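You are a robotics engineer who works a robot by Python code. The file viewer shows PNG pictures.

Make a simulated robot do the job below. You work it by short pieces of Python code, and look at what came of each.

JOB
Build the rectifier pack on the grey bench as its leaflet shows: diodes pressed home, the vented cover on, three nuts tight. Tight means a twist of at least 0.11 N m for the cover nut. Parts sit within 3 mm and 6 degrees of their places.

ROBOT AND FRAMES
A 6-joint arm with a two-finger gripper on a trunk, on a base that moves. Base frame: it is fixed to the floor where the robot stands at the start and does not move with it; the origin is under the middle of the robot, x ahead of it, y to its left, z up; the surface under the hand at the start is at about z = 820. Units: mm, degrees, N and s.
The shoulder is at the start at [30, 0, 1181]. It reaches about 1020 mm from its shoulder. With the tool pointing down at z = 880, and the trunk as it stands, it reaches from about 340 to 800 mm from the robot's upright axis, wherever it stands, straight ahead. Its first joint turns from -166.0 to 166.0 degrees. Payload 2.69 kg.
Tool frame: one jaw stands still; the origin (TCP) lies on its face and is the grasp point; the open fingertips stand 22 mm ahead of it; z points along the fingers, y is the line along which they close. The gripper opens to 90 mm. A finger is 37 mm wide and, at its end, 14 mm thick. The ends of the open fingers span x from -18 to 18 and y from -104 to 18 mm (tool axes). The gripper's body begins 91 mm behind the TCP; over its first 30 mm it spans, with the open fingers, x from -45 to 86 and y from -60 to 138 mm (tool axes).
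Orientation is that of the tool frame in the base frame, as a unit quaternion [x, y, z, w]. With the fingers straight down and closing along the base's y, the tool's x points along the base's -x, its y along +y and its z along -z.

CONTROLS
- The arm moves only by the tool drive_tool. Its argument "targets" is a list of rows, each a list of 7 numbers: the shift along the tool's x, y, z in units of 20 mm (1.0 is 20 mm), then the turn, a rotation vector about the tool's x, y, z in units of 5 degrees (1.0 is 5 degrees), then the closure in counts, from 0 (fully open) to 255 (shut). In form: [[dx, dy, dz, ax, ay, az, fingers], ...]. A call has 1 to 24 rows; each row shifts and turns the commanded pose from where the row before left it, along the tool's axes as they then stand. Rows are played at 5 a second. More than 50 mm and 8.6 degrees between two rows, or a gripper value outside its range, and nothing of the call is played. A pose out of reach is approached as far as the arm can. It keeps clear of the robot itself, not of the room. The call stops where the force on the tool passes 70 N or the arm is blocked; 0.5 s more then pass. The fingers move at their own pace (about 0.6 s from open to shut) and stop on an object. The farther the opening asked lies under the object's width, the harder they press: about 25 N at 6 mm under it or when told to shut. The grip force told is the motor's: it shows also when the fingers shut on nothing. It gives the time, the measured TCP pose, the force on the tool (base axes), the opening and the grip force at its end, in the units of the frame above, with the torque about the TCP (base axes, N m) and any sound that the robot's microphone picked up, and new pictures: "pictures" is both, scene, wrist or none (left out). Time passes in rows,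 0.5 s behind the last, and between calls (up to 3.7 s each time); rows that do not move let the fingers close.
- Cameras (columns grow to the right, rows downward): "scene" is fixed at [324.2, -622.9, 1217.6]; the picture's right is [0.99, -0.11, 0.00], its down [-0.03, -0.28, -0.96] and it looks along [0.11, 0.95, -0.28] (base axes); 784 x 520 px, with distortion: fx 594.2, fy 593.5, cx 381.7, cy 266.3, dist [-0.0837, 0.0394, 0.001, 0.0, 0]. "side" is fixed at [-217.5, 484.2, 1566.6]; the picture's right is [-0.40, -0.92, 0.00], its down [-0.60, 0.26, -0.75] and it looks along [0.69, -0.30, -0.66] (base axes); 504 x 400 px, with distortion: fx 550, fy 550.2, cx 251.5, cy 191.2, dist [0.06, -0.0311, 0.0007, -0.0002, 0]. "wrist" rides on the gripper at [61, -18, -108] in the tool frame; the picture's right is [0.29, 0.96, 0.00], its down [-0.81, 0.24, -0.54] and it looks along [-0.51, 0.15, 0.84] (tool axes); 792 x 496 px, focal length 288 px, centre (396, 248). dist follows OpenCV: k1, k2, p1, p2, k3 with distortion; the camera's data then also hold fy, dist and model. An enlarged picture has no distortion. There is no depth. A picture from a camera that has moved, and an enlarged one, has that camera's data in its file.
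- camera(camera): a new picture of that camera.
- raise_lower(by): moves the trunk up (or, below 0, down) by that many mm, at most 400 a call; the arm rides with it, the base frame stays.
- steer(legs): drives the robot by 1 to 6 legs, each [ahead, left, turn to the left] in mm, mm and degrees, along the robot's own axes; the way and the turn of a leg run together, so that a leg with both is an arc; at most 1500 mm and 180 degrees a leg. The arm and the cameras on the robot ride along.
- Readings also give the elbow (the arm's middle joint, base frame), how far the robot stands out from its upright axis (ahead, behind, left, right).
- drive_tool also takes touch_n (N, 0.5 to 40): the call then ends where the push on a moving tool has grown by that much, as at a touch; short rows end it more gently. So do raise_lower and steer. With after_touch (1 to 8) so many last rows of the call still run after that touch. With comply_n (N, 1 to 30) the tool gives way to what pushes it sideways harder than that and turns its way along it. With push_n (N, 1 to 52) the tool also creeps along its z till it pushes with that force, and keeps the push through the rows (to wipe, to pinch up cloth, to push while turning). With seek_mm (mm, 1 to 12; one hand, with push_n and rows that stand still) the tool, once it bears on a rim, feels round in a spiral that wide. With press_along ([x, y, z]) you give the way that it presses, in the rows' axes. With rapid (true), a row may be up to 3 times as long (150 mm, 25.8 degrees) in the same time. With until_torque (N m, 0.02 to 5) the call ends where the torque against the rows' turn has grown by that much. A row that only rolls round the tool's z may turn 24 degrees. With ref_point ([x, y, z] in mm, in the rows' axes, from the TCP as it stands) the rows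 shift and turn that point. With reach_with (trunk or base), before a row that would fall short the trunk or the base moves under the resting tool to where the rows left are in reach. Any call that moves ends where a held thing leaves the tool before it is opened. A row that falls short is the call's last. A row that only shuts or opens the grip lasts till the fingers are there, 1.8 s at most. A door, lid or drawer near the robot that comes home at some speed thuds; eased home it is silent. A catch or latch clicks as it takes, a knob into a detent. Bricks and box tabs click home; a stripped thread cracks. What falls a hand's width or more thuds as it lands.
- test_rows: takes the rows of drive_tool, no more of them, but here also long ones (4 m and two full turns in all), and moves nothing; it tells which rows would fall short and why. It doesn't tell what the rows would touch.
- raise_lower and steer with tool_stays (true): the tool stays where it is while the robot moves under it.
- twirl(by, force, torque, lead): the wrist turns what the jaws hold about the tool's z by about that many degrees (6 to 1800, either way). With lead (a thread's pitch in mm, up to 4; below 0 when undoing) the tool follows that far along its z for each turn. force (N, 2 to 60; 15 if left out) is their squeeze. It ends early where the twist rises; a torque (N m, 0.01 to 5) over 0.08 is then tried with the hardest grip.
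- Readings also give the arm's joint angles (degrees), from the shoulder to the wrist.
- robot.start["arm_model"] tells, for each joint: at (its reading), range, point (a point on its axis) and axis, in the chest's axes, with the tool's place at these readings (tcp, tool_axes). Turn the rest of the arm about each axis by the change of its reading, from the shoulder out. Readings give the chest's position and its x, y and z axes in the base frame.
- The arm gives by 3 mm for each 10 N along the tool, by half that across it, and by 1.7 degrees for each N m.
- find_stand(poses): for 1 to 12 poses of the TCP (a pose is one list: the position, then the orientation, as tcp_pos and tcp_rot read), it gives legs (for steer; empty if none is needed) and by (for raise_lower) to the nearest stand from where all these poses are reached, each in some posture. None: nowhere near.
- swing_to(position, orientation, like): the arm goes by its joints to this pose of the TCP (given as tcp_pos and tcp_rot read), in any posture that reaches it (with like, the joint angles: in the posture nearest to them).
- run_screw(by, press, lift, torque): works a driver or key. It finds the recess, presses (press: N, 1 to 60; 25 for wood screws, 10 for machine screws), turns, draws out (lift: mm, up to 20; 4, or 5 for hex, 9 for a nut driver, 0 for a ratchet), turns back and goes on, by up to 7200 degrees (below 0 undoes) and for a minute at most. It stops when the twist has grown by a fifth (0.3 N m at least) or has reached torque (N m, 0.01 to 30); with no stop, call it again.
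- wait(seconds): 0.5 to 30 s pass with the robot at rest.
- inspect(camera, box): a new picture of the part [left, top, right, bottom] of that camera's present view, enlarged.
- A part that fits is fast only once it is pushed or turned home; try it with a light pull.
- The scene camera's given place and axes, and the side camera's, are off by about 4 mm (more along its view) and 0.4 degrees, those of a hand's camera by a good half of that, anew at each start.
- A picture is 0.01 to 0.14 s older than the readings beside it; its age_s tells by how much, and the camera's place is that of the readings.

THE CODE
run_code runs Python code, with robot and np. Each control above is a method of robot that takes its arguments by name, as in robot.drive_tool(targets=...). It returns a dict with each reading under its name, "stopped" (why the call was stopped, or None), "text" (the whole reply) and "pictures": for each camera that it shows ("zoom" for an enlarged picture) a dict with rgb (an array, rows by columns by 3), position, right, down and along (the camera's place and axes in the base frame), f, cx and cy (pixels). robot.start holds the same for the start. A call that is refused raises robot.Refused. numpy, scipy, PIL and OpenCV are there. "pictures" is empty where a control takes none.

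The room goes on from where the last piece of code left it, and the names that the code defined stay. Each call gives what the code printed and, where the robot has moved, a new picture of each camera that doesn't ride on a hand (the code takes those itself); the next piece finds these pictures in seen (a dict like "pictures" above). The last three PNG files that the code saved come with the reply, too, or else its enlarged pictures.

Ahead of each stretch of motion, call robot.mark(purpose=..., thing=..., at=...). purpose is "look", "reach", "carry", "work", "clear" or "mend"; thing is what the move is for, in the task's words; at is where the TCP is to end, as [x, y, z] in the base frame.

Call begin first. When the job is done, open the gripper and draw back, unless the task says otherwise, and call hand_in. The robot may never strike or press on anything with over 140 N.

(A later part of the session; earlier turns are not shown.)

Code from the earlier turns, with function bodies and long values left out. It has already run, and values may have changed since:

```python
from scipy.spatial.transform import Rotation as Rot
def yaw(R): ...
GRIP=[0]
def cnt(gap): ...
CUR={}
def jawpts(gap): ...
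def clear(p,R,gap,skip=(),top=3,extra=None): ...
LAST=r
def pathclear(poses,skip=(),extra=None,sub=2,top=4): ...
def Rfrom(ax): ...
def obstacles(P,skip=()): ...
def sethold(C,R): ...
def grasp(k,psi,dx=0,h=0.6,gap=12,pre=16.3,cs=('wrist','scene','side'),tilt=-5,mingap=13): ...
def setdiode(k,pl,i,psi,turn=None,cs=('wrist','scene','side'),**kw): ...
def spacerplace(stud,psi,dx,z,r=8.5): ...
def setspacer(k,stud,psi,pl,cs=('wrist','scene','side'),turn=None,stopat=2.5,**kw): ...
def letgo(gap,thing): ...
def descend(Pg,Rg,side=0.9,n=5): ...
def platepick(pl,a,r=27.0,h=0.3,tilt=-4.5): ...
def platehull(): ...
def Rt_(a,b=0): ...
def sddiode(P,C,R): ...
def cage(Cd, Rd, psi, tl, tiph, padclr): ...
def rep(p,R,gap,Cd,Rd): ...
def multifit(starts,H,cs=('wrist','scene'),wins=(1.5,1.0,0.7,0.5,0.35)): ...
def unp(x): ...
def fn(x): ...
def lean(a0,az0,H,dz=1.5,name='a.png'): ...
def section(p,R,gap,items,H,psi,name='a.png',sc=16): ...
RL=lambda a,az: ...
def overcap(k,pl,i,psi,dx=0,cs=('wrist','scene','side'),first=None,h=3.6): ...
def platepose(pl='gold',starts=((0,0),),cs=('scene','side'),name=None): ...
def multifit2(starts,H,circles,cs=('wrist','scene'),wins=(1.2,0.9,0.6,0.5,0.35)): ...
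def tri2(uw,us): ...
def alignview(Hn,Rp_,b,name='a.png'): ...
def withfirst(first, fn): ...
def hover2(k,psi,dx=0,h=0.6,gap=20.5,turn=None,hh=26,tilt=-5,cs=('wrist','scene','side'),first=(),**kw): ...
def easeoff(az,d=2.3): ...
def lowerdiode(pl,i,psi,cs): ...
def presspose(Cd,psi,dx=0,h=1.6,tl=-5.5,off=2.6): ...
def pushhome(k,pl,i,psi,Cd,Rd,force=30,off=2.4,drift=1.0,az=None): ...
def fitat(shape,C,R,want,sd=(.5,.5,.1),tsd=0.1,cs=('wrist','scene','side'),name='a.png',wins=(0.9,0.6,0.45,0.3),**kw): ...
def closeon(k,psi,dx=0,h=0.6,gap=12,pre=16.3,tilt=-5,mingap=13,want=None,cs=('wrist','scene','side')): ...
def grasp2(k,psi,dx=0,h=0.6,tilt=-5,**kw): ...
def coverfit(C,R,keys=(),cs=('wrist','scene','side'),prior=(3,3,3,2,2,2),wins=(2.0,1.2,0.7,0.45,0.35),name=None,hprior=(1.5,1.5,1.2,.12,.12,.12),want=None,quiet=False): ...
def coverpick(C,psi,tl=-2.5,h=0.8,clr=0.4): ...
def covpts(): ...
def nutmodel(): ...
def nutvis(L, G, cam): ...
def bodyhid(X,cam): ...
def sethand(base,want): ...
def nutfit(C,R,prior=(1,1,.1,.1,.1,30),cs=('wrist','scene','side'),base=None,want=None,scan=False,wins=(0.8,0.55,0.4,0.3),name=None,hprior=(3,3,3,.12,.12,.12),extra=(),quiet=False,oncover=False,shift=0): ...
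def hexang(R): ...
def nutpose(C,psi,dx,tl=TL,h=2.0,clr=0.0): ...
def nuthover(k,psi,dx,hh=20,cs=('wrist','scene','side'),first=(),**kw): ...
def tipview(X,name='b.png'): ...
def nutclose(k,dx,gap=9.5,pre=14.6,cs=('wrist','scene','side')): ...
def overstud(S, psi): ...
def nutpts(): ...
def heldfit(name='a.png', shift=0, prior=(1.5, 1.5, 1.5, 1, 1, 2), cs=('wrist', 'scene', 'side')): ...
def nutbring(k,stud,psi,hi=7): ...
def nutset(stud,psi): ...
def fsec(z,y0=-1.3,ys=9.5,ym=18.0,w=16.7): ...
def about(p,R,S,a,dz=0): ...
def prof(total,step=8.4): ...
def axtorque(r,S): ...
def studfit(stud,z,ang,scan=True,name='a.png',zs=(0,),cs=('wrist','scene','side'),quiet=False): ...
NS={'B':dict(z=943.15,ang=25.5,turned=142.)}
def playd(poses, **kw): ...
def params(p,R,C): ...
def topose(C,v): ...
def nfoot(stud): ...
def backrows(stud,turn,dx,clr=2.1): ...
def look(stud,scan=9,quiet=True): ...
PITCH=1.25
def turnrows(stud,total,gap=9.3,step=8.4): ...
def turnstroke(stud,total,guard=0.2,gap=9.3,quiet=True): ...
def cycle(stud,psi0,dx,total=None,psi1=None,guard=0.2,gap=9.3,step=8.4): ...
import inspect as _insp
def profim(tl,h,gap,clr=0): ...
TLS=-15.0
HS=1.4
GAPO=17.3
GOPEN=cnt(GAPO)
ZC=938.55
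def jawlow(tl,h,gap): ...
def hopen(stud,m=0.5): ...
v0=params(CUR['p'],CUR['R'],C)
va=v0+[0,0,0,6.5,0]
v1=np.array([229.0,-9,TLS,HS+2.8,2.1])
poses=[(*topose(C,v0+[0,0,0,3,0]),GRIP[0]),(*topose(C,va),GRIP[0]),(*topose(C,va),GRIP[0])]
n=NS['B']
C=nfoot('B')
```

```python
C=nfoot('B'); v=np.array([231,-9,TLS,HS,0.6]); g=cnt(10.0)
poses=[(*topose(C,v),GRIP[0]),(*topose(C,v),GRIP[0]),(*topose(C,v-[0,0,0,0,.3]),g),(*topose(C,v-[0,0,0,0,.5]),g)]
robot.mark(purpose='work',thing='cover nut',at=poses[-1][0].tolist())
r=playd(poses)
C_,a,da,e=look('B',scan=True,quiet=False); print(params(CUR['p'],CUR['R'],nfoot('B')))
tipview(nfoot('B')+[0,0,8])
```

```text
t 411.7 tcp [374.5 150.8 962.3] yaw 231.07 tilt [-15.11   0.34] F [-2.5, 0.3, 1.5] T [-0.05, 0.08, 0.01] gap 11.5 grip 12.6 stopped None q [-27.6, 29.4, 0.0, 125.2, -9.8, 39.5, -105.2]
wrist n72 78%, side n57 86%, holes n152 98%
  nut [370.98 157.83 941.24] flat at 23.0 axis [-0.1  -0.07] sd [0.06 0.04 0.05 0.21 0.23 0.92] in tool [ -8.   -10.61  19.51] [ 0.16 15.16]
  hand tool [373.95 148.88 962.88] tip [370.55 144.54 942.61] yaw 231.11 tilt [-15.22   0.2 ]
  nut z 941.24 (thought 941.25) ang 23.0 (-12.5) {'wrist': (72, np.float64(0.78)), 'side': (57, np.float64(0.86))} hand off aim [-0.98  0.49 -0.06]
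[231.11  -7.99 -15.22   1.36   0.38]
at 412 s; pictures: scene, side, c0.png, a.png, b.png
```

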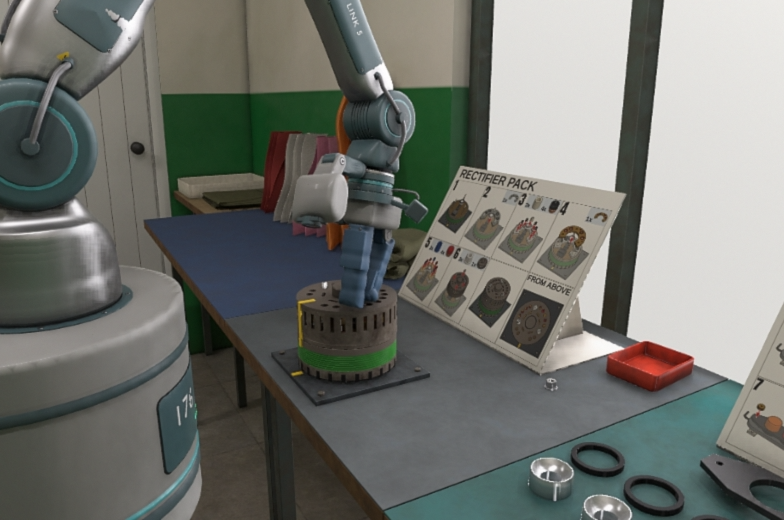

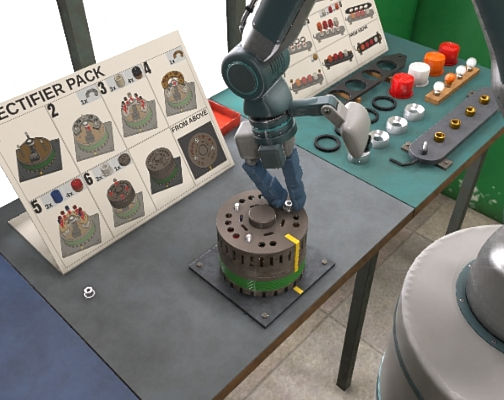

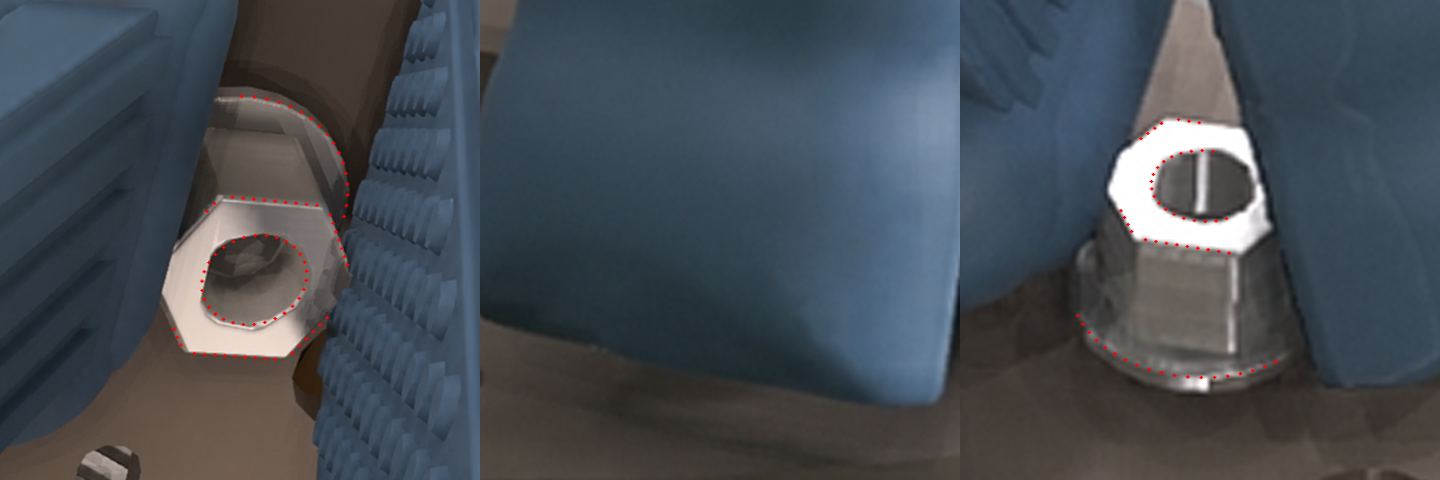

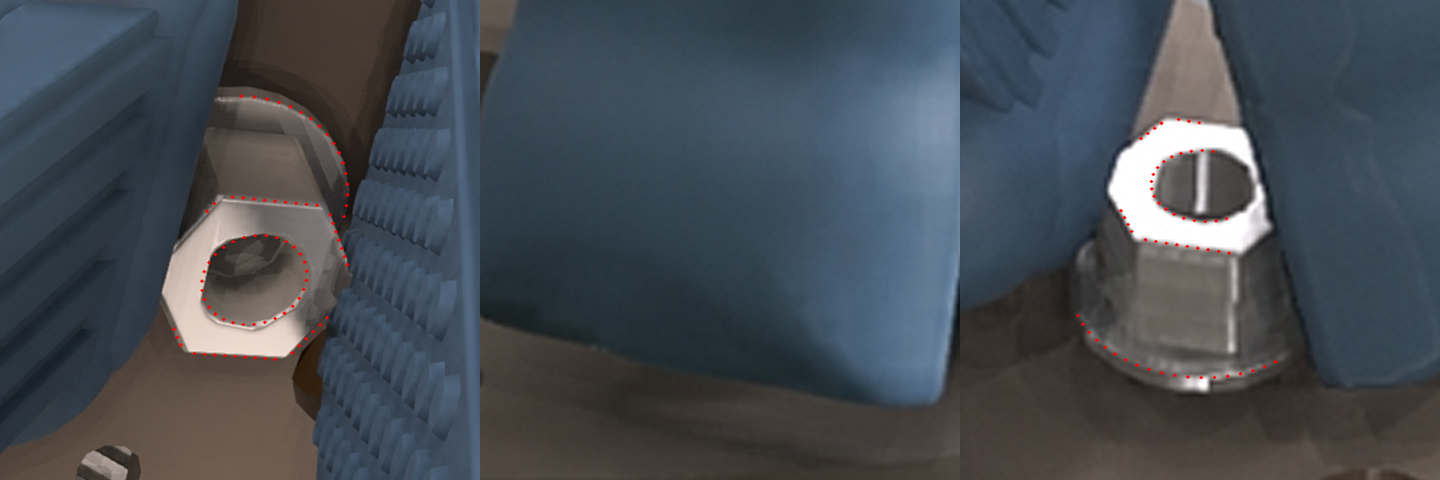

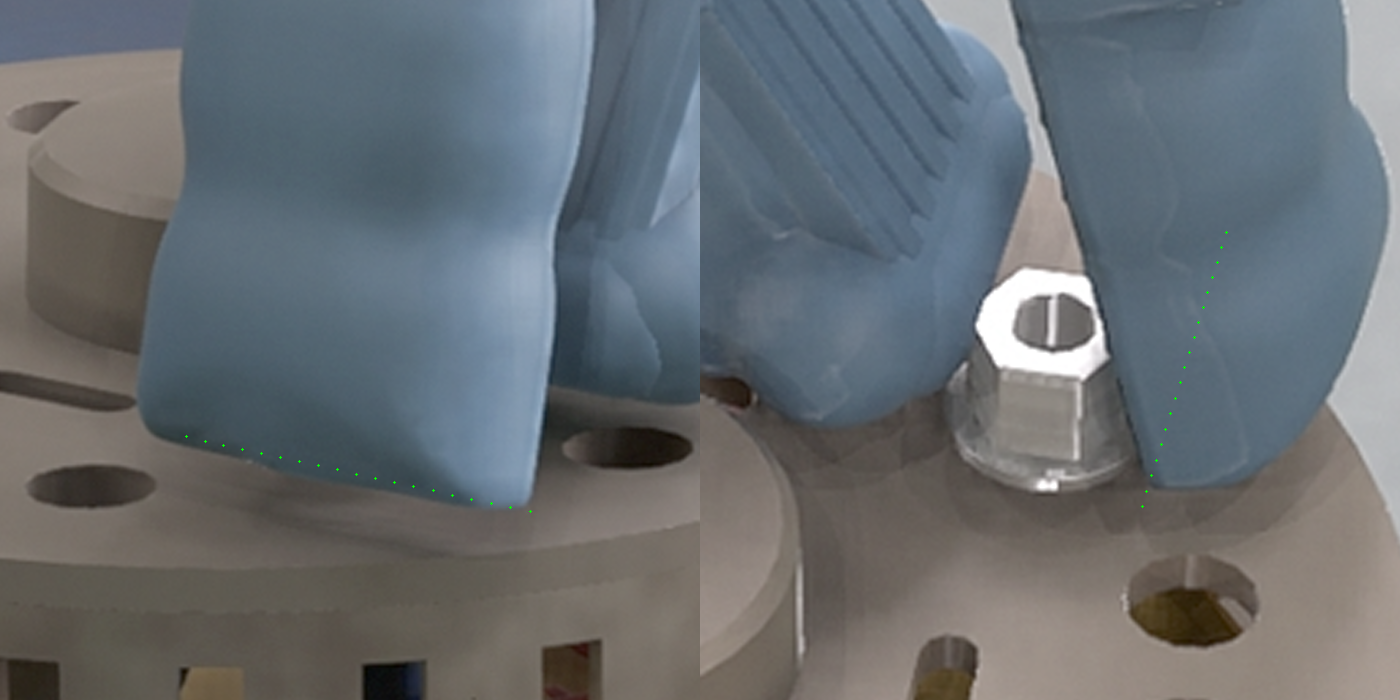

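```python
n=NS['B']; n['turned']+=12.5; n['ang']-=12.5; n['z']=941.22
def turnrows(stud,total,gap=10.0,step=8.4):
    C=nfoot(stud); v0=params(CUR['p'],CUR['R'],C); v=v0.copy(); v[3]=HS; v[4]=0.1; g=cnt(gap)
    poses=[] if abs(GRIP[0]-g)<1 else [(*topose(C,v),GRIP[0]),(*topose(C,v),g),(*topose(C,v),g)]
    for a in prof(total,step): poses.append((*topose(C-[0,0,a/360*PITCH],v-[a,0,0,0,0]),g))
    return poses
r,C_,a,da,e,T=turnstroke('B',124,guard=0.2,gap=10.0)
print(NS)
```

```text
t 415.4 tcp [360.9 159.9 962. ] yaw 106.68 tilt [-15.5   -0.53] F [-2.0, -0.5, 3.0] T [0.03, -0.04, -0.02] gap 11.5 grip 11.5 stopped None q [-15.8, 24.2, 0.0, 137.1, 41.3, 23.9, -39.7]
  nut z 940.62 (thought 940.78) ang 15.6 (-1.1) {'wrist': (85, np.float64(0.98))} hand off aim [-0.08  0.05 -0.03]
  turned 871, axis torque -0.011 [106.74  -7.93 -15.51   1.41   0.17]
{'B': {'z': np.float64(940.7814805577906), 'ang': np.float64(-703.323899862619), 'turned': np.float64(871.223899862619)}}
at 415 s; pictures: scene, side, c0.png, a.png
```

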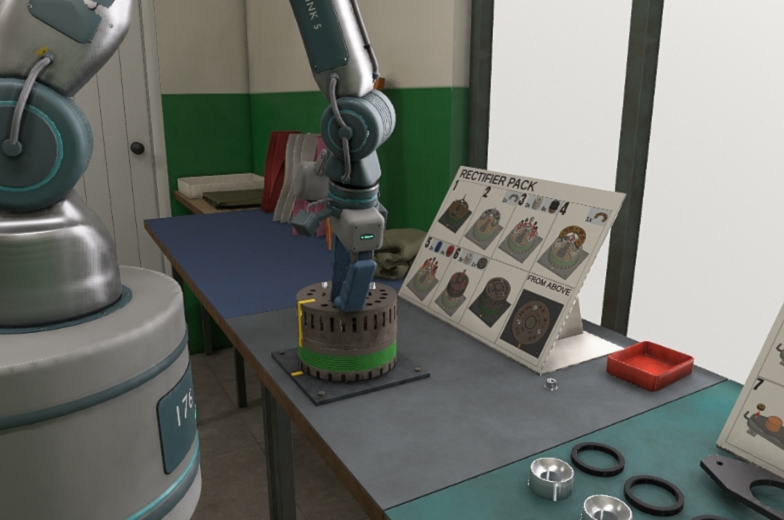

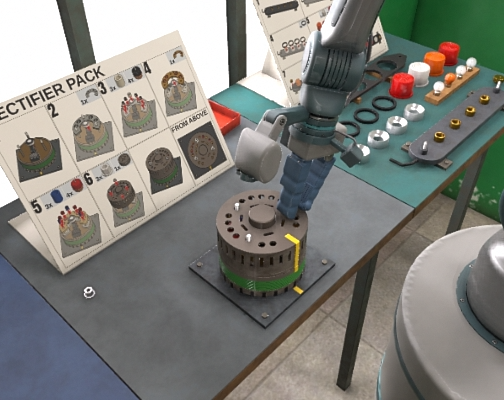

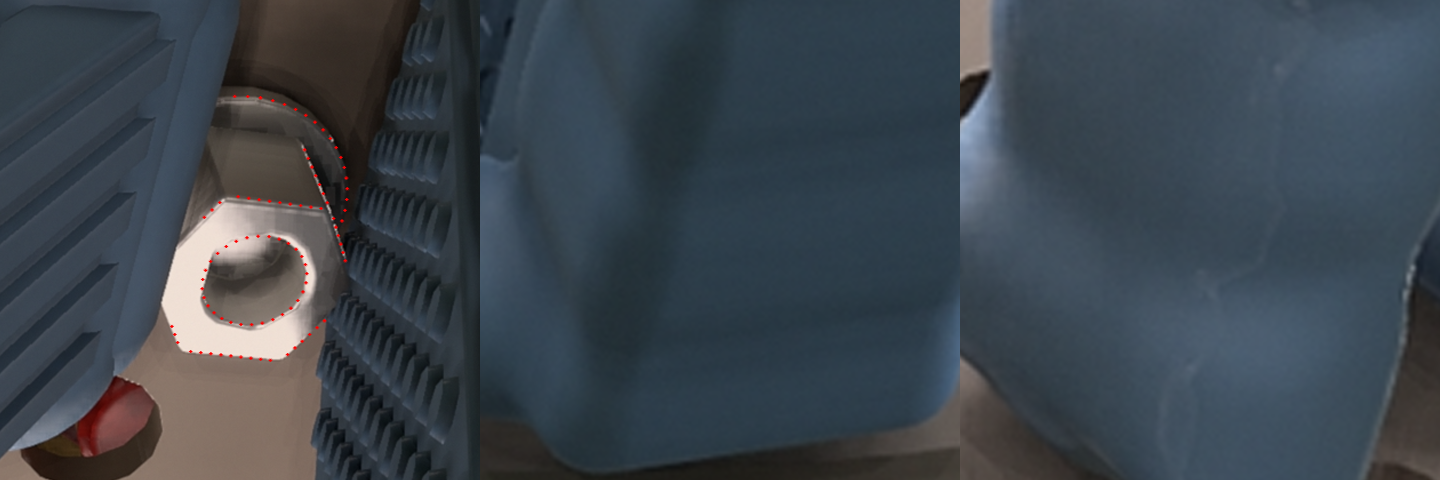

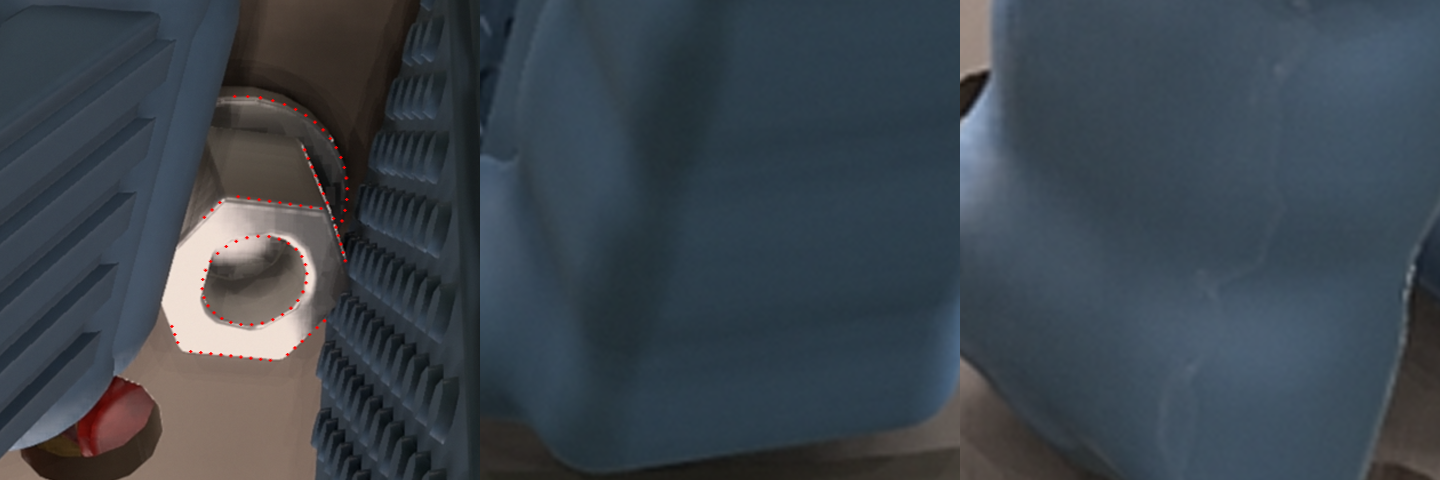

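```python
def hopen(stud,m=0.5): return max(HS+0.3,ZC+m-max(NS[stud]['z'],ZC)-jawlow(TLS,0,16.5))
def backrows(stud,turn,dx,clr=2.0):
    C=nfoot(stud); v0=params(CUR['p'],CUR['R'],C); v0[4]=max(v0[4],0); ho=hopen(stud); v1=np.array([v0[0]+turn,dx,TLS,ho,clr]); va=v0.copy(); va[3]=max(v0[3]+0.3,ho); va[4]=clr
    vb=v0.copy(); poses=[]
    if ho-v0[3]>0.8: vb[3]=ho-0.4; poses.append((*topose(C,vb),GRIP[0]))
    poses+=[(*topose(C,vb),GOPEN),(*topose(C,(vb+va)/2),GOPEN),(*topose(C,va),GOPEN)]
    for s in prof(turn)/turn: poses.append((*topose(C,va+(v1-va)*s+[0,0,0,0.8*np.sin(np.pi*s),0]),GOPEN))
    return poses
NS['B']['z']=940.72
for i in range(3):
    r,C_,a,da,e,T=cycle('B',227,-8.3,psi1=107,gap=10.0)
    if r['stopped'] or abs(da)>6 or e[2]>0.9 or r['finger_gap']<10.6 or abs(T)>0.06: break
print(NS)
```

```text
t 419.6 tcp [375.1 149.5 961.4] yaw 227.20 tilt [-15.15  -0.23] F [0.6, 0.0, -0.5] T [-0.01, 0.0, 0.05] gap 16.3 grip 0.0 stopped None q [-26.6, 29.5, 0.0, 125.2, -8.0, 39.7, -103.7]
  nut z 940.89 (thought 940.72) ang 20.2 (+3.5) {'wrist': (107, np.float64(0.76)), 'side': (91, np.float64(0.89))} hand off aim [ 0.78 -0.39 -0.47]
t 424.0 tcp [360.3 158.8 962.2] yaw 106.56 tilt [-15.24   0.22] F [-1.2, -2.5, 0.7] T [-0.04, -0.02, -0.03] gap 11.7 grip 10.0 stopped None q [-15.9, 24.3, 0.0, 137.1, 40.4, 24.0, -38.6]
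  nut z 940.43 (thought 940.39) ang 14.4 (-2.1) {'wrist': (81, np.float64(0.9))} hand off aim [-0.43  0.36 -0.2 ]
  turned 991, axis torque -0.001 [106.61  -9.38 -15.33   1.23   0.49]
t 428.5 tcp [374.4 148.3 961. ] yaw 226.65 tilt [-14.93   0.37] F [-0.4, 0.0, 0.1] T [0.0, -0.02, -0.02] gap 16.7 grip 0.0 stopped None q [-26.7, 29.4, 0.0, 125.5, -8.6, 39.3, -102.7]
  nut z 940.48 (thought 940.39) ang 18.9 (+2.4) {'wrist': (105, np.float64(0.78)), 'side': (91, np.float64(0.9))} hand off aim [ 0.48 -1.01 -0.24]
t 433.4 tcp [361.1 159.5 961.6] yaw 107.14 tilt [-14.93   0.31] F [-0.1, -2.5, -0.5] T [-0.01, 0.0, -0.02] gap 11.6 grip 12.7 stopped None q [-16.1, 24.3, 0.0, 137.0, 39.3, 24.1, -37.7]
  nut z 940.00 (thought 940.02) ang 14.8 (-2.3) {'wrist': (84, np.float64(0.89))} hand off aim [-0.38  0.3  -0.12]
  turned 1111, axis torque 0.007 [107.04  -9.84 -15.01   1.29   0.49]
t 437.7 tcp [375.2 148.4 962.2] yaw 227.03 tilt [-14.83   0.28] F [0.3, 1.4, -0.3] T [0.01, 0.01, 0.01] gap 16.7 grip 0.1 stopped None q [-26.6, 29.4, 0.0, 125.4, -8.3, 39.3, -103.4]
  nut z 939.95 (thought 940.02) ang 16.2 (-0.9) {'wrist': (109, np.float64(0.79)), 'side': (100, np.float64(0.92))} hand off aim [ 1.23 -1.69  0.23]
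t 442.0 tcp [359.8 159.2 960.2] yaw 106.49 tilt [-14.7   -0.27] F [3.9, -1.1, 1.1] T [0.02, -0.07, -0.01] gap 11.4 grip 9.6 stopped None q [-16.4, 24.0, 0.0, 137.6, 40.2, 23.0, -37.9]
  nut z 939.50 (thought 939.56) ang 13.5 (-3.0) {'wrist': (80, np.float64(0.94))} hand off aim [-0.09  0.64  0.04]
  turned 1231, axis torque -0.006 [106.51 -10.2  -14.63   1.4    0.58]
{'B': {'z': np.float64(939.5616739943191), 'ang': np.float64(-1063.5083493707373), 'turned': np.float64(1231.4083493707374)}}
at 442 s; pictures: scene, side, c0.png, a.png
```

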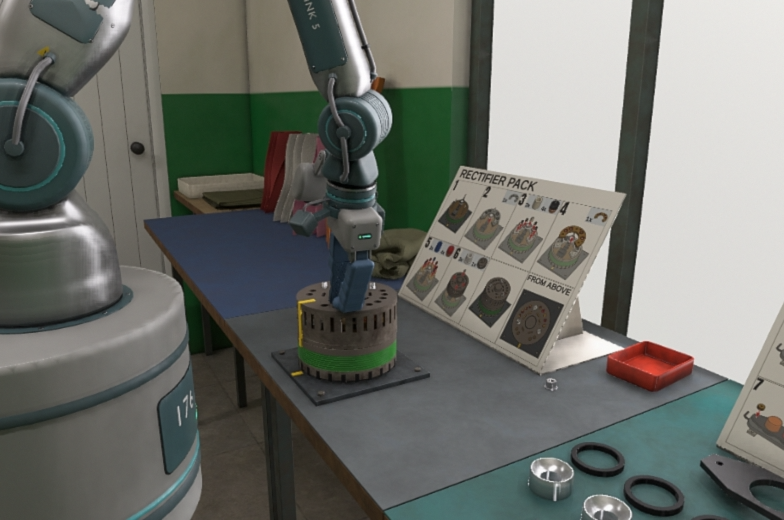

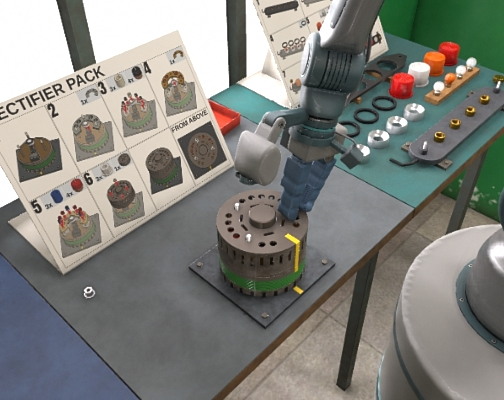

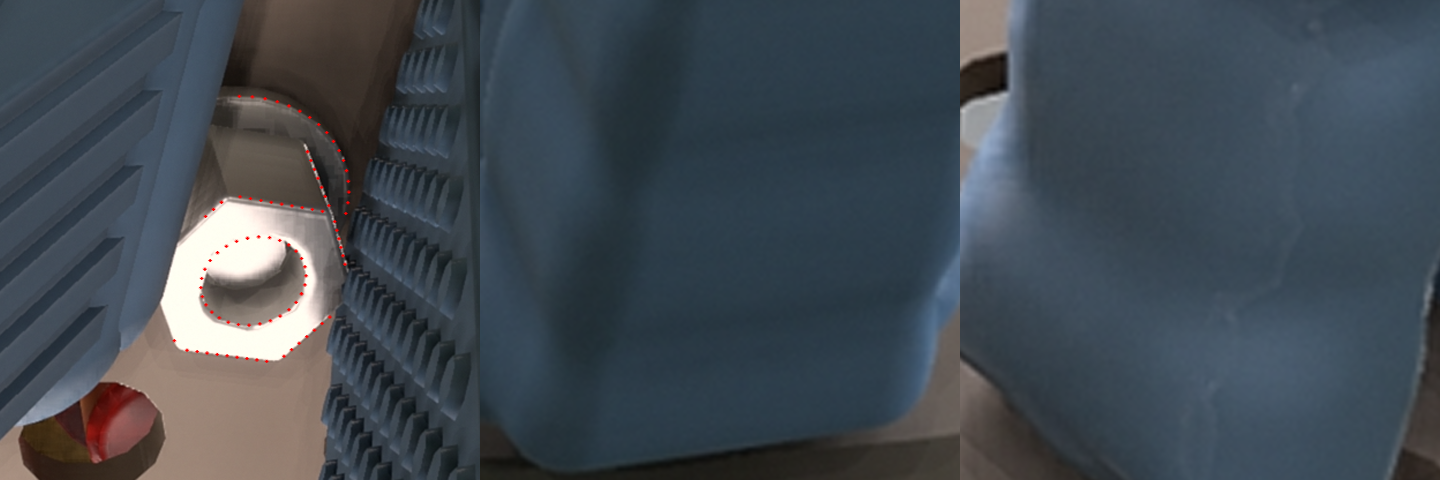

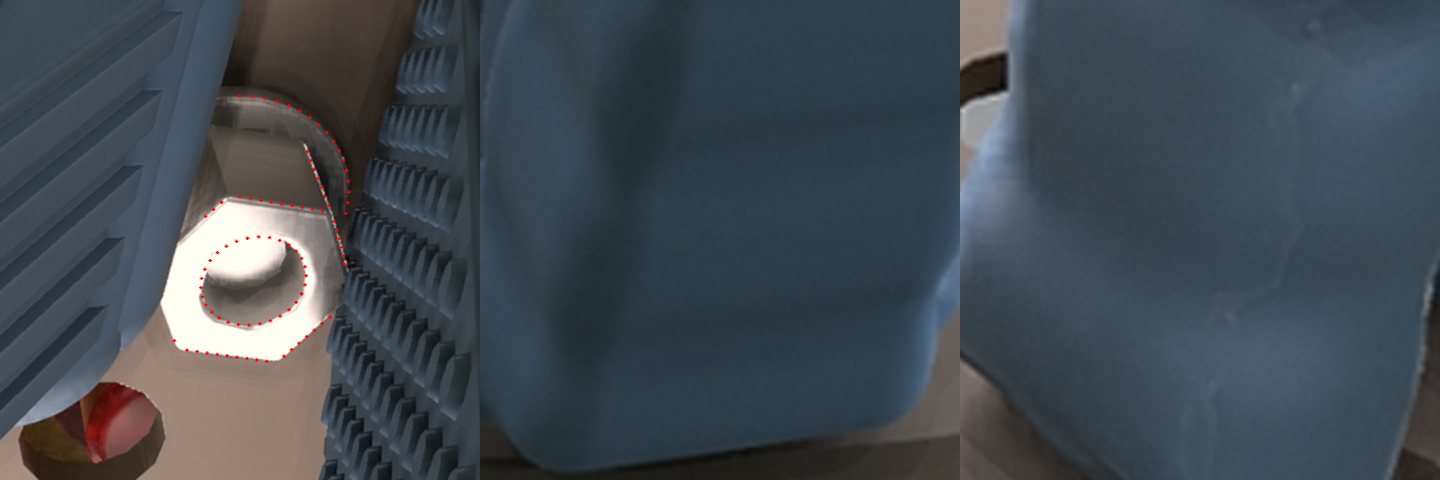

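```python
def turnrows(stud,total,gap=10.0,step=8.4):
    C=nfoot(stud); C[2]=max(C[2],ZC); v0=params(CUR['p'],CUR['R'],C); v=v0.copy(); v[3]=HS; v[4]=0.1; g=cnt(gap)
    if abs(GRIP[0]-g)<1: poses=[]
    else: v[1]=NS[stud].get('dx',v[1]); v[2]=TLS; poses=[(*topose(C,v+[0,0,0,.3*(hopen(stud)>2),.3]),GRIP[0]),(*topose(C,v),g),(*topose(C,v),g)]
    for a in prof(total,step): poses.append((*topose(np.r_[C[:2],max(ZC,C[2]-a/360*PITCH)],v-[a,0,0,0,0]),g))
    return poses
NS['B']['dx']=-8.5
r,C_,a,da,e,T=cycle('B',227,-7.8,psi1=107,gap=9.5,guard=0.15)
print(NS)
```

```text
t 446.3 tcp [374.1 148.2 961.5] yaw 227.08 tilt [-15.13  -0.47] F [0.1, 0.4, 0.2] T [0.02, 0.01, 0.0] gap 16.9 grip 0.0 stopped None q [-26.5, 29.4, 0.0, 125.3, -7.5, 39.7, -104.2]
  nut z 939.69 (thought 939.56) ang 14.9 (-1.6) {'wrist': (100, np.float64(0.86)), 'side': (94, np.float64(0.9))} hand off aim [ 0.06 -1.08  0.69]
t 450.9 tcp [361.7 159.6 961.8] yaw 106.95 tilt [-14.96  -0.14] F [3.1, -3.2, 2.9] T [0.03, -0.09, -0.07] gap 11.4 grip 13.8 stopped None q [-16.2, 24.3, 0.0, 137.2, 40.4, 23.4, -38.5]
  nut z 939.18 (thought 939.23) ang 14.8 (-2.2) {'wrist': (80, np.float64(0.95))} hand off aim [0.46 0.56 0.06]
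  turned 1351, axis torque -0.050 [106.78  -7.8  -14.96   1.45   0.48]
{'B': {'z': np.float64(939.2266998172873), 'ang': np.float64(-1183.051561924671), 'turned': np.float64(1350.951561924671), 'dx': -8.5}}
at 451 s; pictures: scene, side, c0.png, a.png
```

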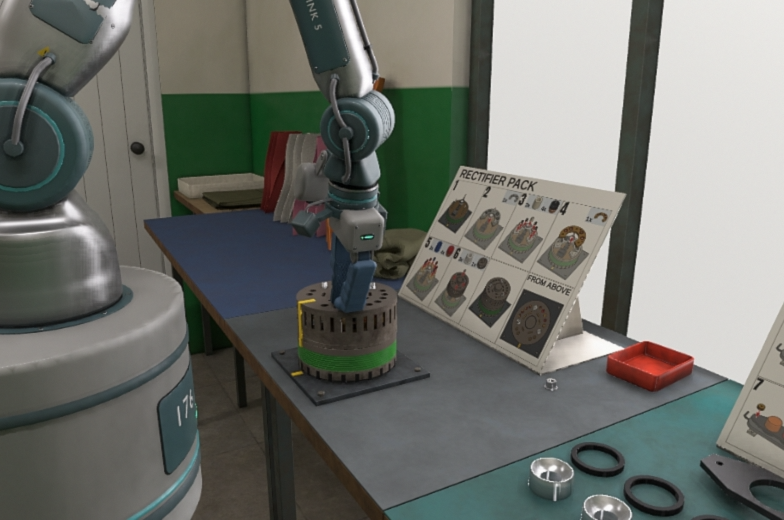

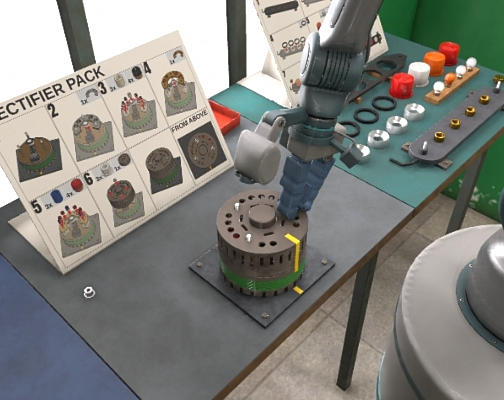

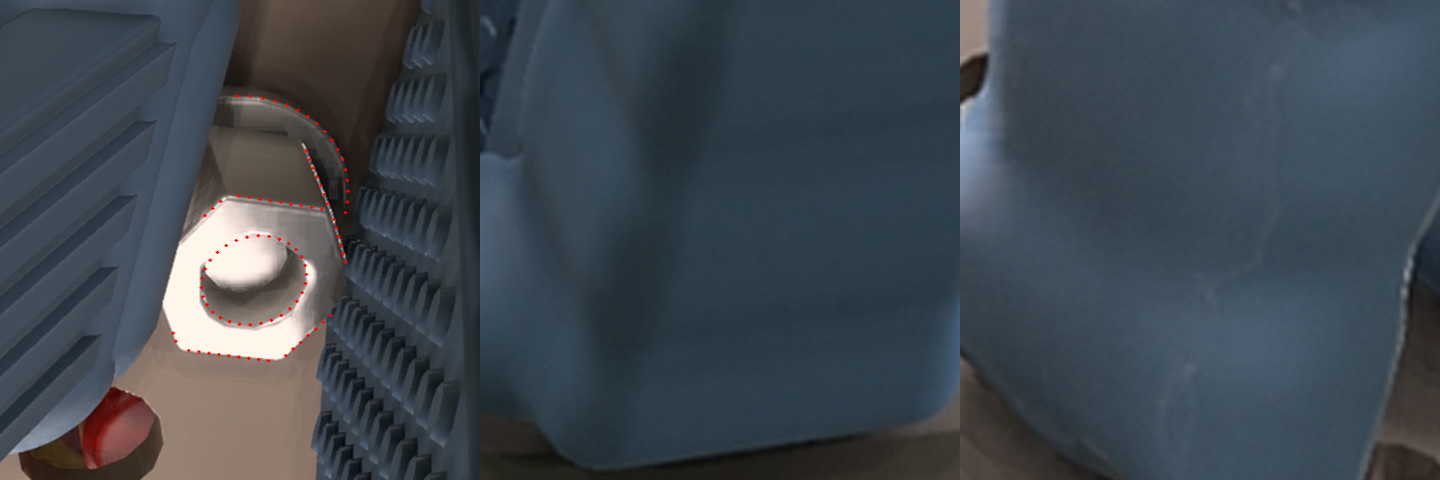

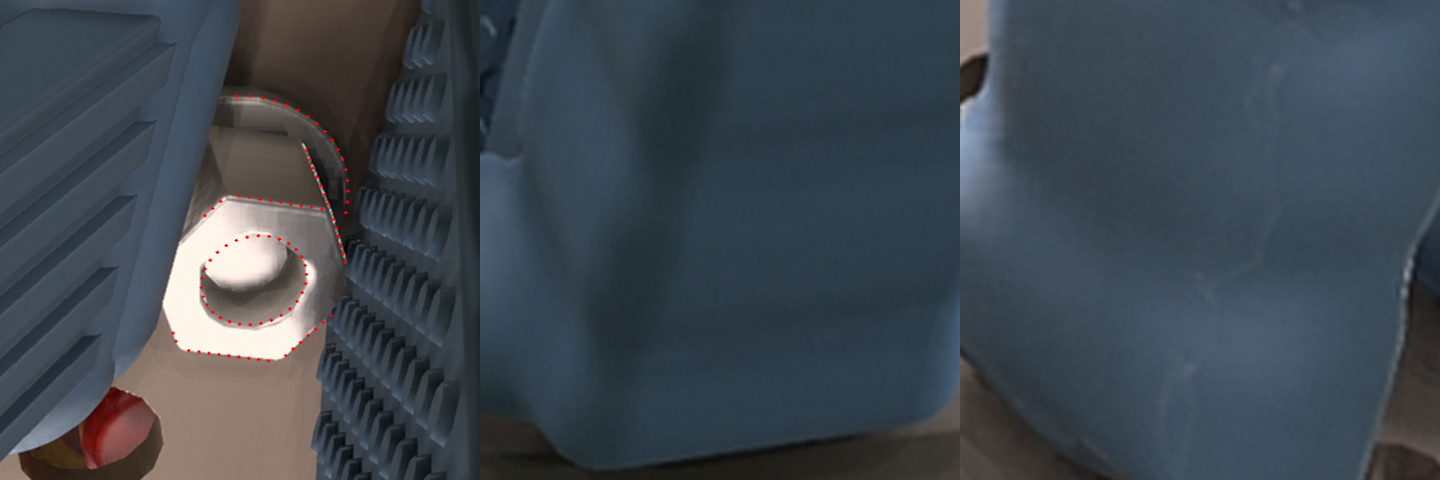

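```python
def turnstroke(stud,total,guard=0.2,gap=9.3,quiet=True,step=8.4):
    n=NS[stud]; y0=yaw(CUR['R']); pre=(y0-30-n['ang']+30)%60-30   # closing brings the nut's flats to the pad
    poses=turnrows(stud,total,gap,step); robot.mark(purpose='work',thing='cover nut',at=poses[-1][0].tolist())
    r=playd(poses,until_torque=guard)
    if r['stopped']:
        yr=yaw(Rot.from_quat(r['tcp_rot']).as_matrix()); j=int(np.argmin([abs((yaw(Q)-yr+180)%360-180) for q,Q,g in poses])); CUR.update(p=poses[j][0],R=poses[j][1])
    done=(y0-yaw(Rot.from_quat(r['tcp_rot']).as_matrix())+100)%360-100-pre
    n['ang']-=done; n['turned']+=done; n['z']=max(ZC,n['z']-done/360*PITCH)
    C,a,da,e=look(stud,quiet=quiet,scan=9 if n['z']>ZC+0.7 else 24); T=axtorque(r,C); print('  turned %.0f, axis torque %.3f'%(n['turned'],T),params(CUR['p'],CUR['R'],nfoot(stud))); return r,C,a,da,e,T
def cycle(stud,psi0,dx,total=None,psi1=None,guard=0.2,gap=9.3,step=8.4):
    n=NS[stud]; y0=yaw(CUR['R']); flat=n['ang']+30; tgt=psi0+(flat-psi0+30)%60-30; turn=(tgt-y0)%360
    poses=backrows(stud,turn,dx); c=pathclear(poses,('stud'+stud,'bearing','cover'),top=1); assert c[0][0]>1.5,c
    robot.mark(purpose='work',thing='cover nut',at=poses[-1][0].tolist())
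    r=playd(poses); assert not r['stopped'] and np.linalg.norm(r['contact_force'])<4
    C,a,da,e=look(stud); assert abs(da)<9 and abs(C[2]-n['z'])<0.8 and np.abs(e).max()<2.3
    n['ang']+=da; n['turned']-=da; n['z']+=(C[2]-n['z'])*0.4
    return turnstroke(stud,(yaw(CUR['R'])-psi1)%360,guard,gap,step=step)
r,C_,a,da,e,T=cycle('B',227,-7.8,psi1=107,gap=9.3,guard=0.15,step=6.5)
print(NS)
```

```text
t 455.5 tcp [373.9 147.7 960.5] yaw 227.50 tilt [-15.3    0.28] F [0.9, 0.7, 0.0] T [0.02, 0.01, 0.03] gap 16.3 grip 0.0 stopped None q [-27.0, 29.6, 0.0, 125.4, -8.7, 39.5, -103.2]
  nut z 939.39 (thought 939.23) ang 17.4 (+0.4) {'wrist': (98, np.float64(0.82)), 'side': (85, np.float64(0.85))} hand off aim [-0.63 -0.19 -0.61]
t 460.8 tcp [361.3 159.  960.5] yaw 106.71 tilt [-15.35   0.07] F [0.4, -2.3, -0.2] T [0.03, 0.01, -0.04] gap 11.7 grip 13.0 stopped None q [-15.9, 24.6, 0.0, 137.0, 40.8, 24.0, -39.3]
  nut z 939.11 (thought 938.87) ang 14.7 (-2.0) {'wrist': (87, np.float64(0.94))} hand off aim [-0.68  0.65 -0.33]
  turned 1471, axis torque -0.018 [106.7   -9.04 -15.43   1.11   0.87]
{'B': {'z': np.float64(938.8717207164417), 'ang': np.float64(-1303.2911848970748), 'turned': np.float64(1471.191184897075), 'dx': -8.5}}
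at 461 s; pictures: scene, side, c0.png, a.png
```

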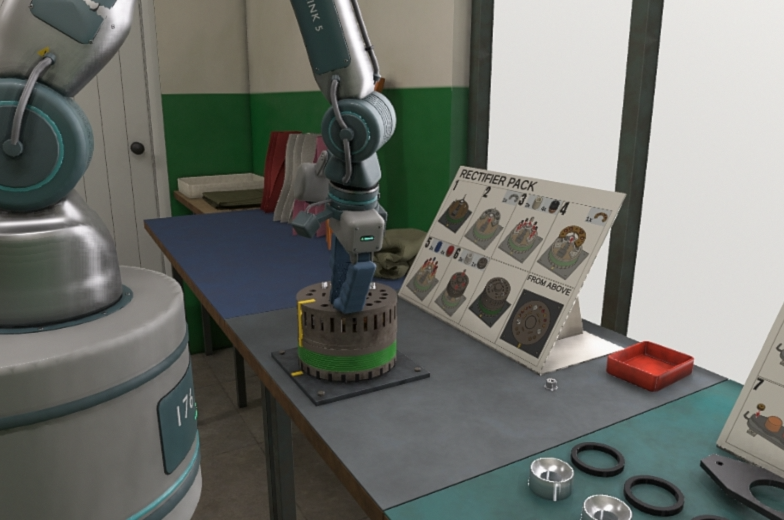

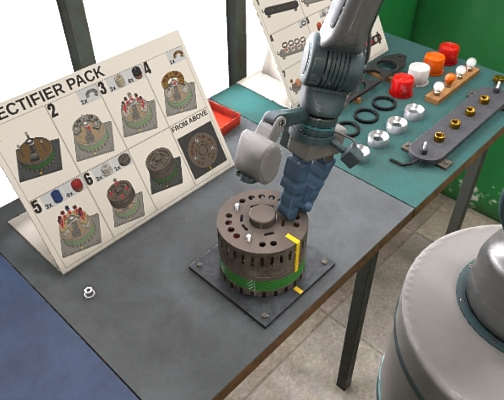

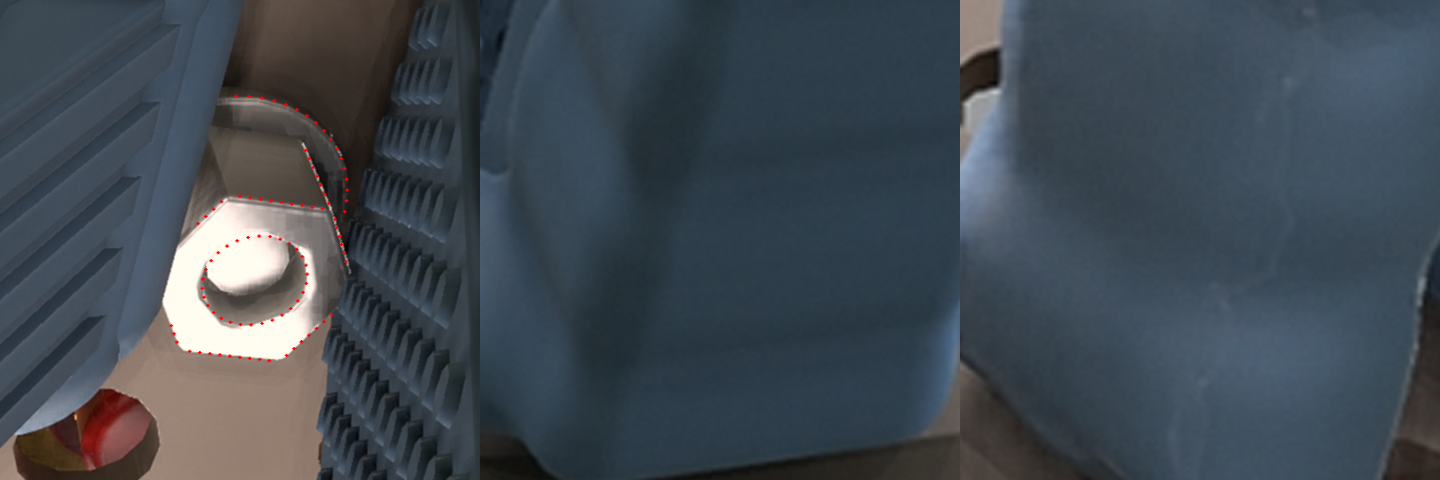

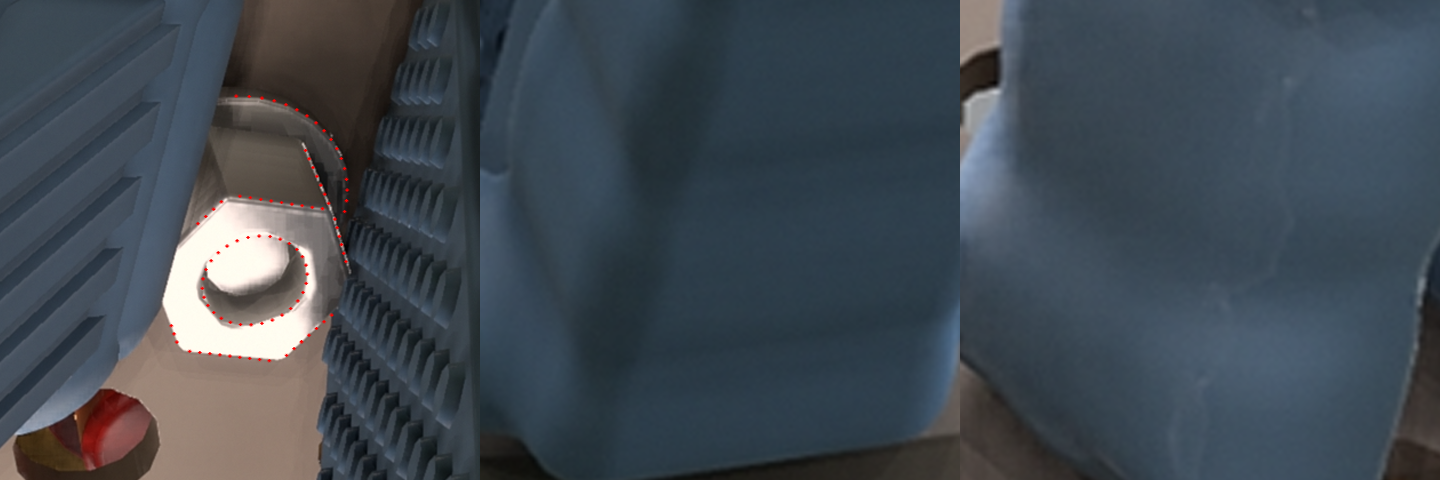

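```python
NS['B']['z']=938.95
r,C_,a,da,e,T=cycle('B',227,-7.8,psi1=107,gap=9.3,guard=0.15,step=6.5)
print(NS)
```

```text
t 465.6 tcp [374.2 149.  961.4] yaw 226.90 tilt [-15.17   0.06] F [0.5, 0.5, -0.1] T [0.04, 0.0, -0.01] gap 16.5 grip 0.1 stopped None q [-26.7, 29.6, 0.0, 125.2, -8.3, 39.5, -103.2]
  nut z 938.78 (thought 938.95) ang 17.3 (+0.6) {'wrist': (108, np.float64(0.83)), 'side': (86, np.float64(0.86))} hand off aim [ 1.62 -0.49  0.5 ]
t 470.8 tcp [360.8 160.1 959.7] yaw 107.33 tilt [-14.84  -0.28] F [-0.1, -2.6, 2.9] T [-0.03, -0.02, 0.06] gap 12.9 grip 16.4 stopped None q [-16.3, 24.3, 0.0, 137.2, 40.1, 23.3, -38.7]
  nut z 938.83 (thought 938.55) ang 38.3 (+20.9) {'wrist': (90, np.float64(0.8))} hand off aim [-1.04  1.08  0.62]
  turned 1591, axis torque 0.087 [107.46  -9.01 -14.73   2.     1.62]
{'B': {'z': 938.55, 'ang': np.float64(-1422.6725565828824), 'turned': np.float64(1590.5725565828825), 'dx': -8.5}}
at 471 s; pictures: scene, side, c0.png, a.png
```

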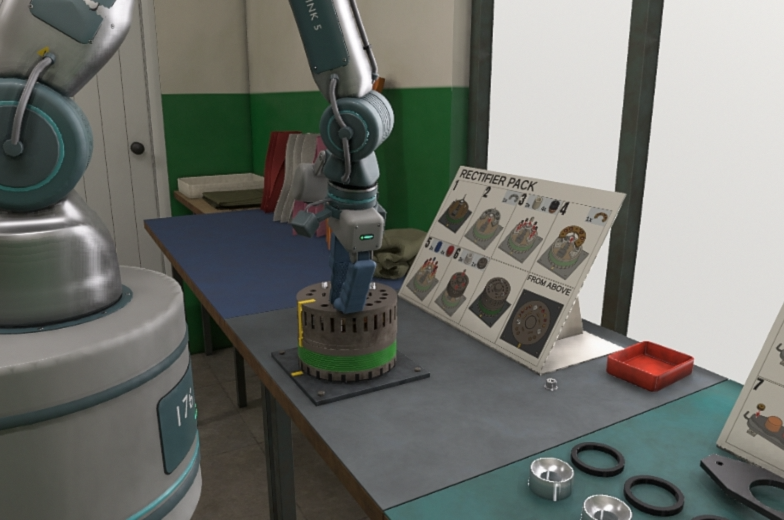

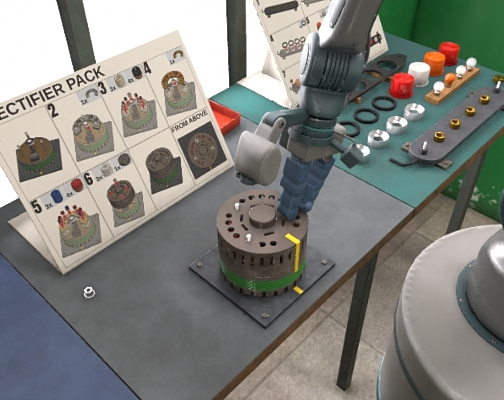

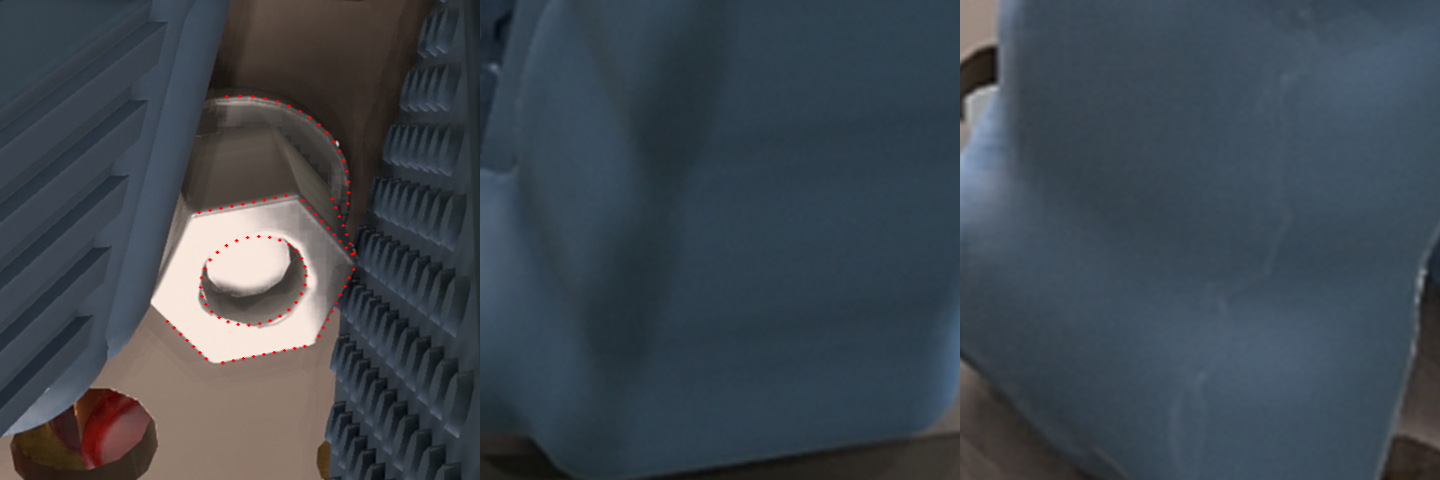

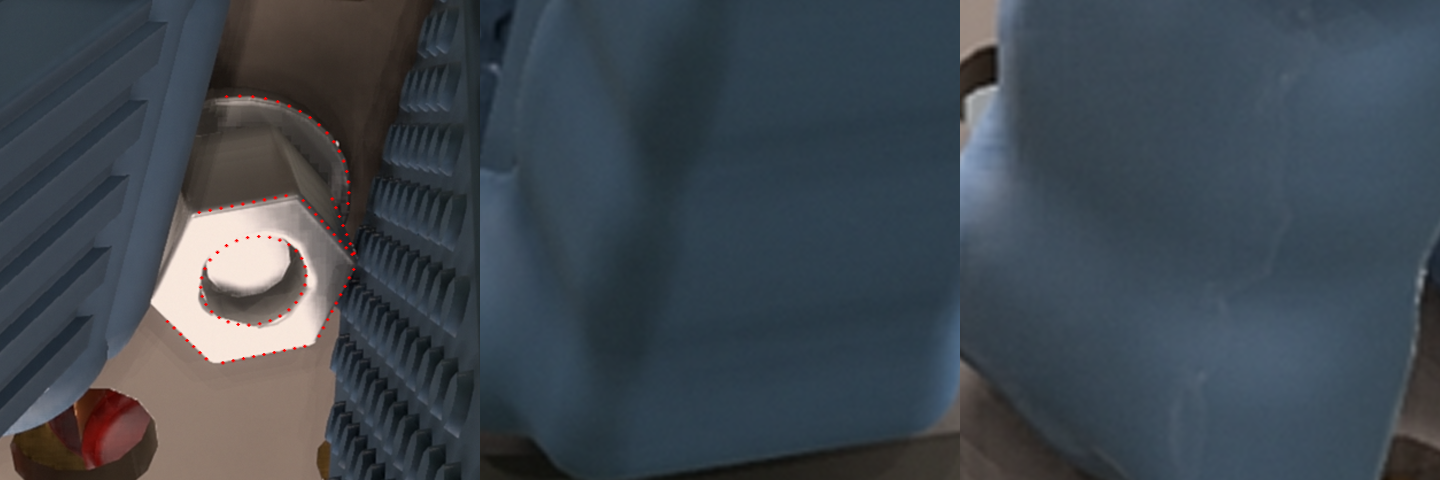

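```python
n=NS['B']; n['ang']+=22; n['turned']-=22; n['z']=ZC
def regrip(stud,psi0,dx):
    n=NS[stud]; y0=yaw(CUR['R']); flat=n['ang']+30; tgt=psi0+(flat-psi0+30)%60-30; turn=(tgt-y0)%360
    poses=backrows(stud,turn,dx); c=pathclear(poses,('stud'+stud,'bearing','cover'),top=1); assert c[0][0]>1.5,c
    robot.mark(purpose='work',thing='cover nut',at=poses[-1][0].tolist())
    r=playd(poses); assert not r['stopped'] and np.linalg.norm(r['contact_force'])<4
    C,a,da,e=look(stud); assert abs(da)<9 and abs(C[2]-n['z'])<0.8 and np.abs(e).max()<2.3
    n['ang']+=da; n['turned']-=da; print(params(CUR['p'],CUR['R'],nfoot(stud))); return r
def tighten(stud,total=18,dx=None,gap=5.0,guard=0.22,step=2.0,h=1.2):
    n=NS[stud]; C=nfoot(stud); v=params(CUR['p'],CUR['R'],C); v[1]=v[1] if dx is None else dx; v[2]=TLS; v[3]=h; v[4]=0.0; g=cnt(gap); y0=v[0]
    poses=[] if abs(GRIP[0]-g)<1 else [(*topose(C,v+[0,0,0,.6,.4]),GRIP[0]),(*topose(C,v),cnt(10.5)),(*topose(C,v),cnt(10.5)),(*topose(C,v),g),(*topose(C,v),g)]
    for a in prof(total,step): poses.append((*topose(C,v-[a,0,0,0,0]),g))
    robot.mark(purpose='work',thing='cover nut',at=poses[-1][0].tolist())
    r=playd(poses,until_torque=guard)
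    if r['stopped']:
        yr=yaw(Rot.from_quat(r['tcp_rot']).as_matrix()); j=int(np.argmin([abs((yaw(Q)-yr+180)%360-180) for q,Q,g in poses])); CUR.update(p=poses[j][0],R=poses[j][1])
    a0=n['ang']; n['ang']-=min(total,y0-yaw(CUR['R']))/2
    C,a,da,e=look(stud,scan=24); n['ang']+=da; n['turned']+=a0-n['ang']; T=axtorque(r,C)
    print('  hand turned %.1f, nut %.1f, axis torque %.3f'%(y0-yaw(CUR['R']),a0-n['ang'],T),params(CUR['p'],CUR['R'],nfoot(stud))); return r
r=regrip('B',130,-7.5)
```

```text
t 473.0 tcp [361.1 157.1 960.9] yaw 129.37 tilt [-15.31   0.14] F [0.6, 1.3, 0.3] T [-0.04, 0.0, -0.04] gap 16.0 grip 0.0 stopped None q [-16.3, 26.3, 0.0, 133.0, 29.1, 30.0, -49.5]
  nut z 939.10 (thought 938.55) ang 36.3 (-3.0) {'wrist': (110, np.float64(0.86))} hand off aim [-0.26  0.58 -1.3 ]
[129.26  -7.4  -15.36   1.68   2.33]
at 473 s; pictures: scene, side, c0.png, a.png
```

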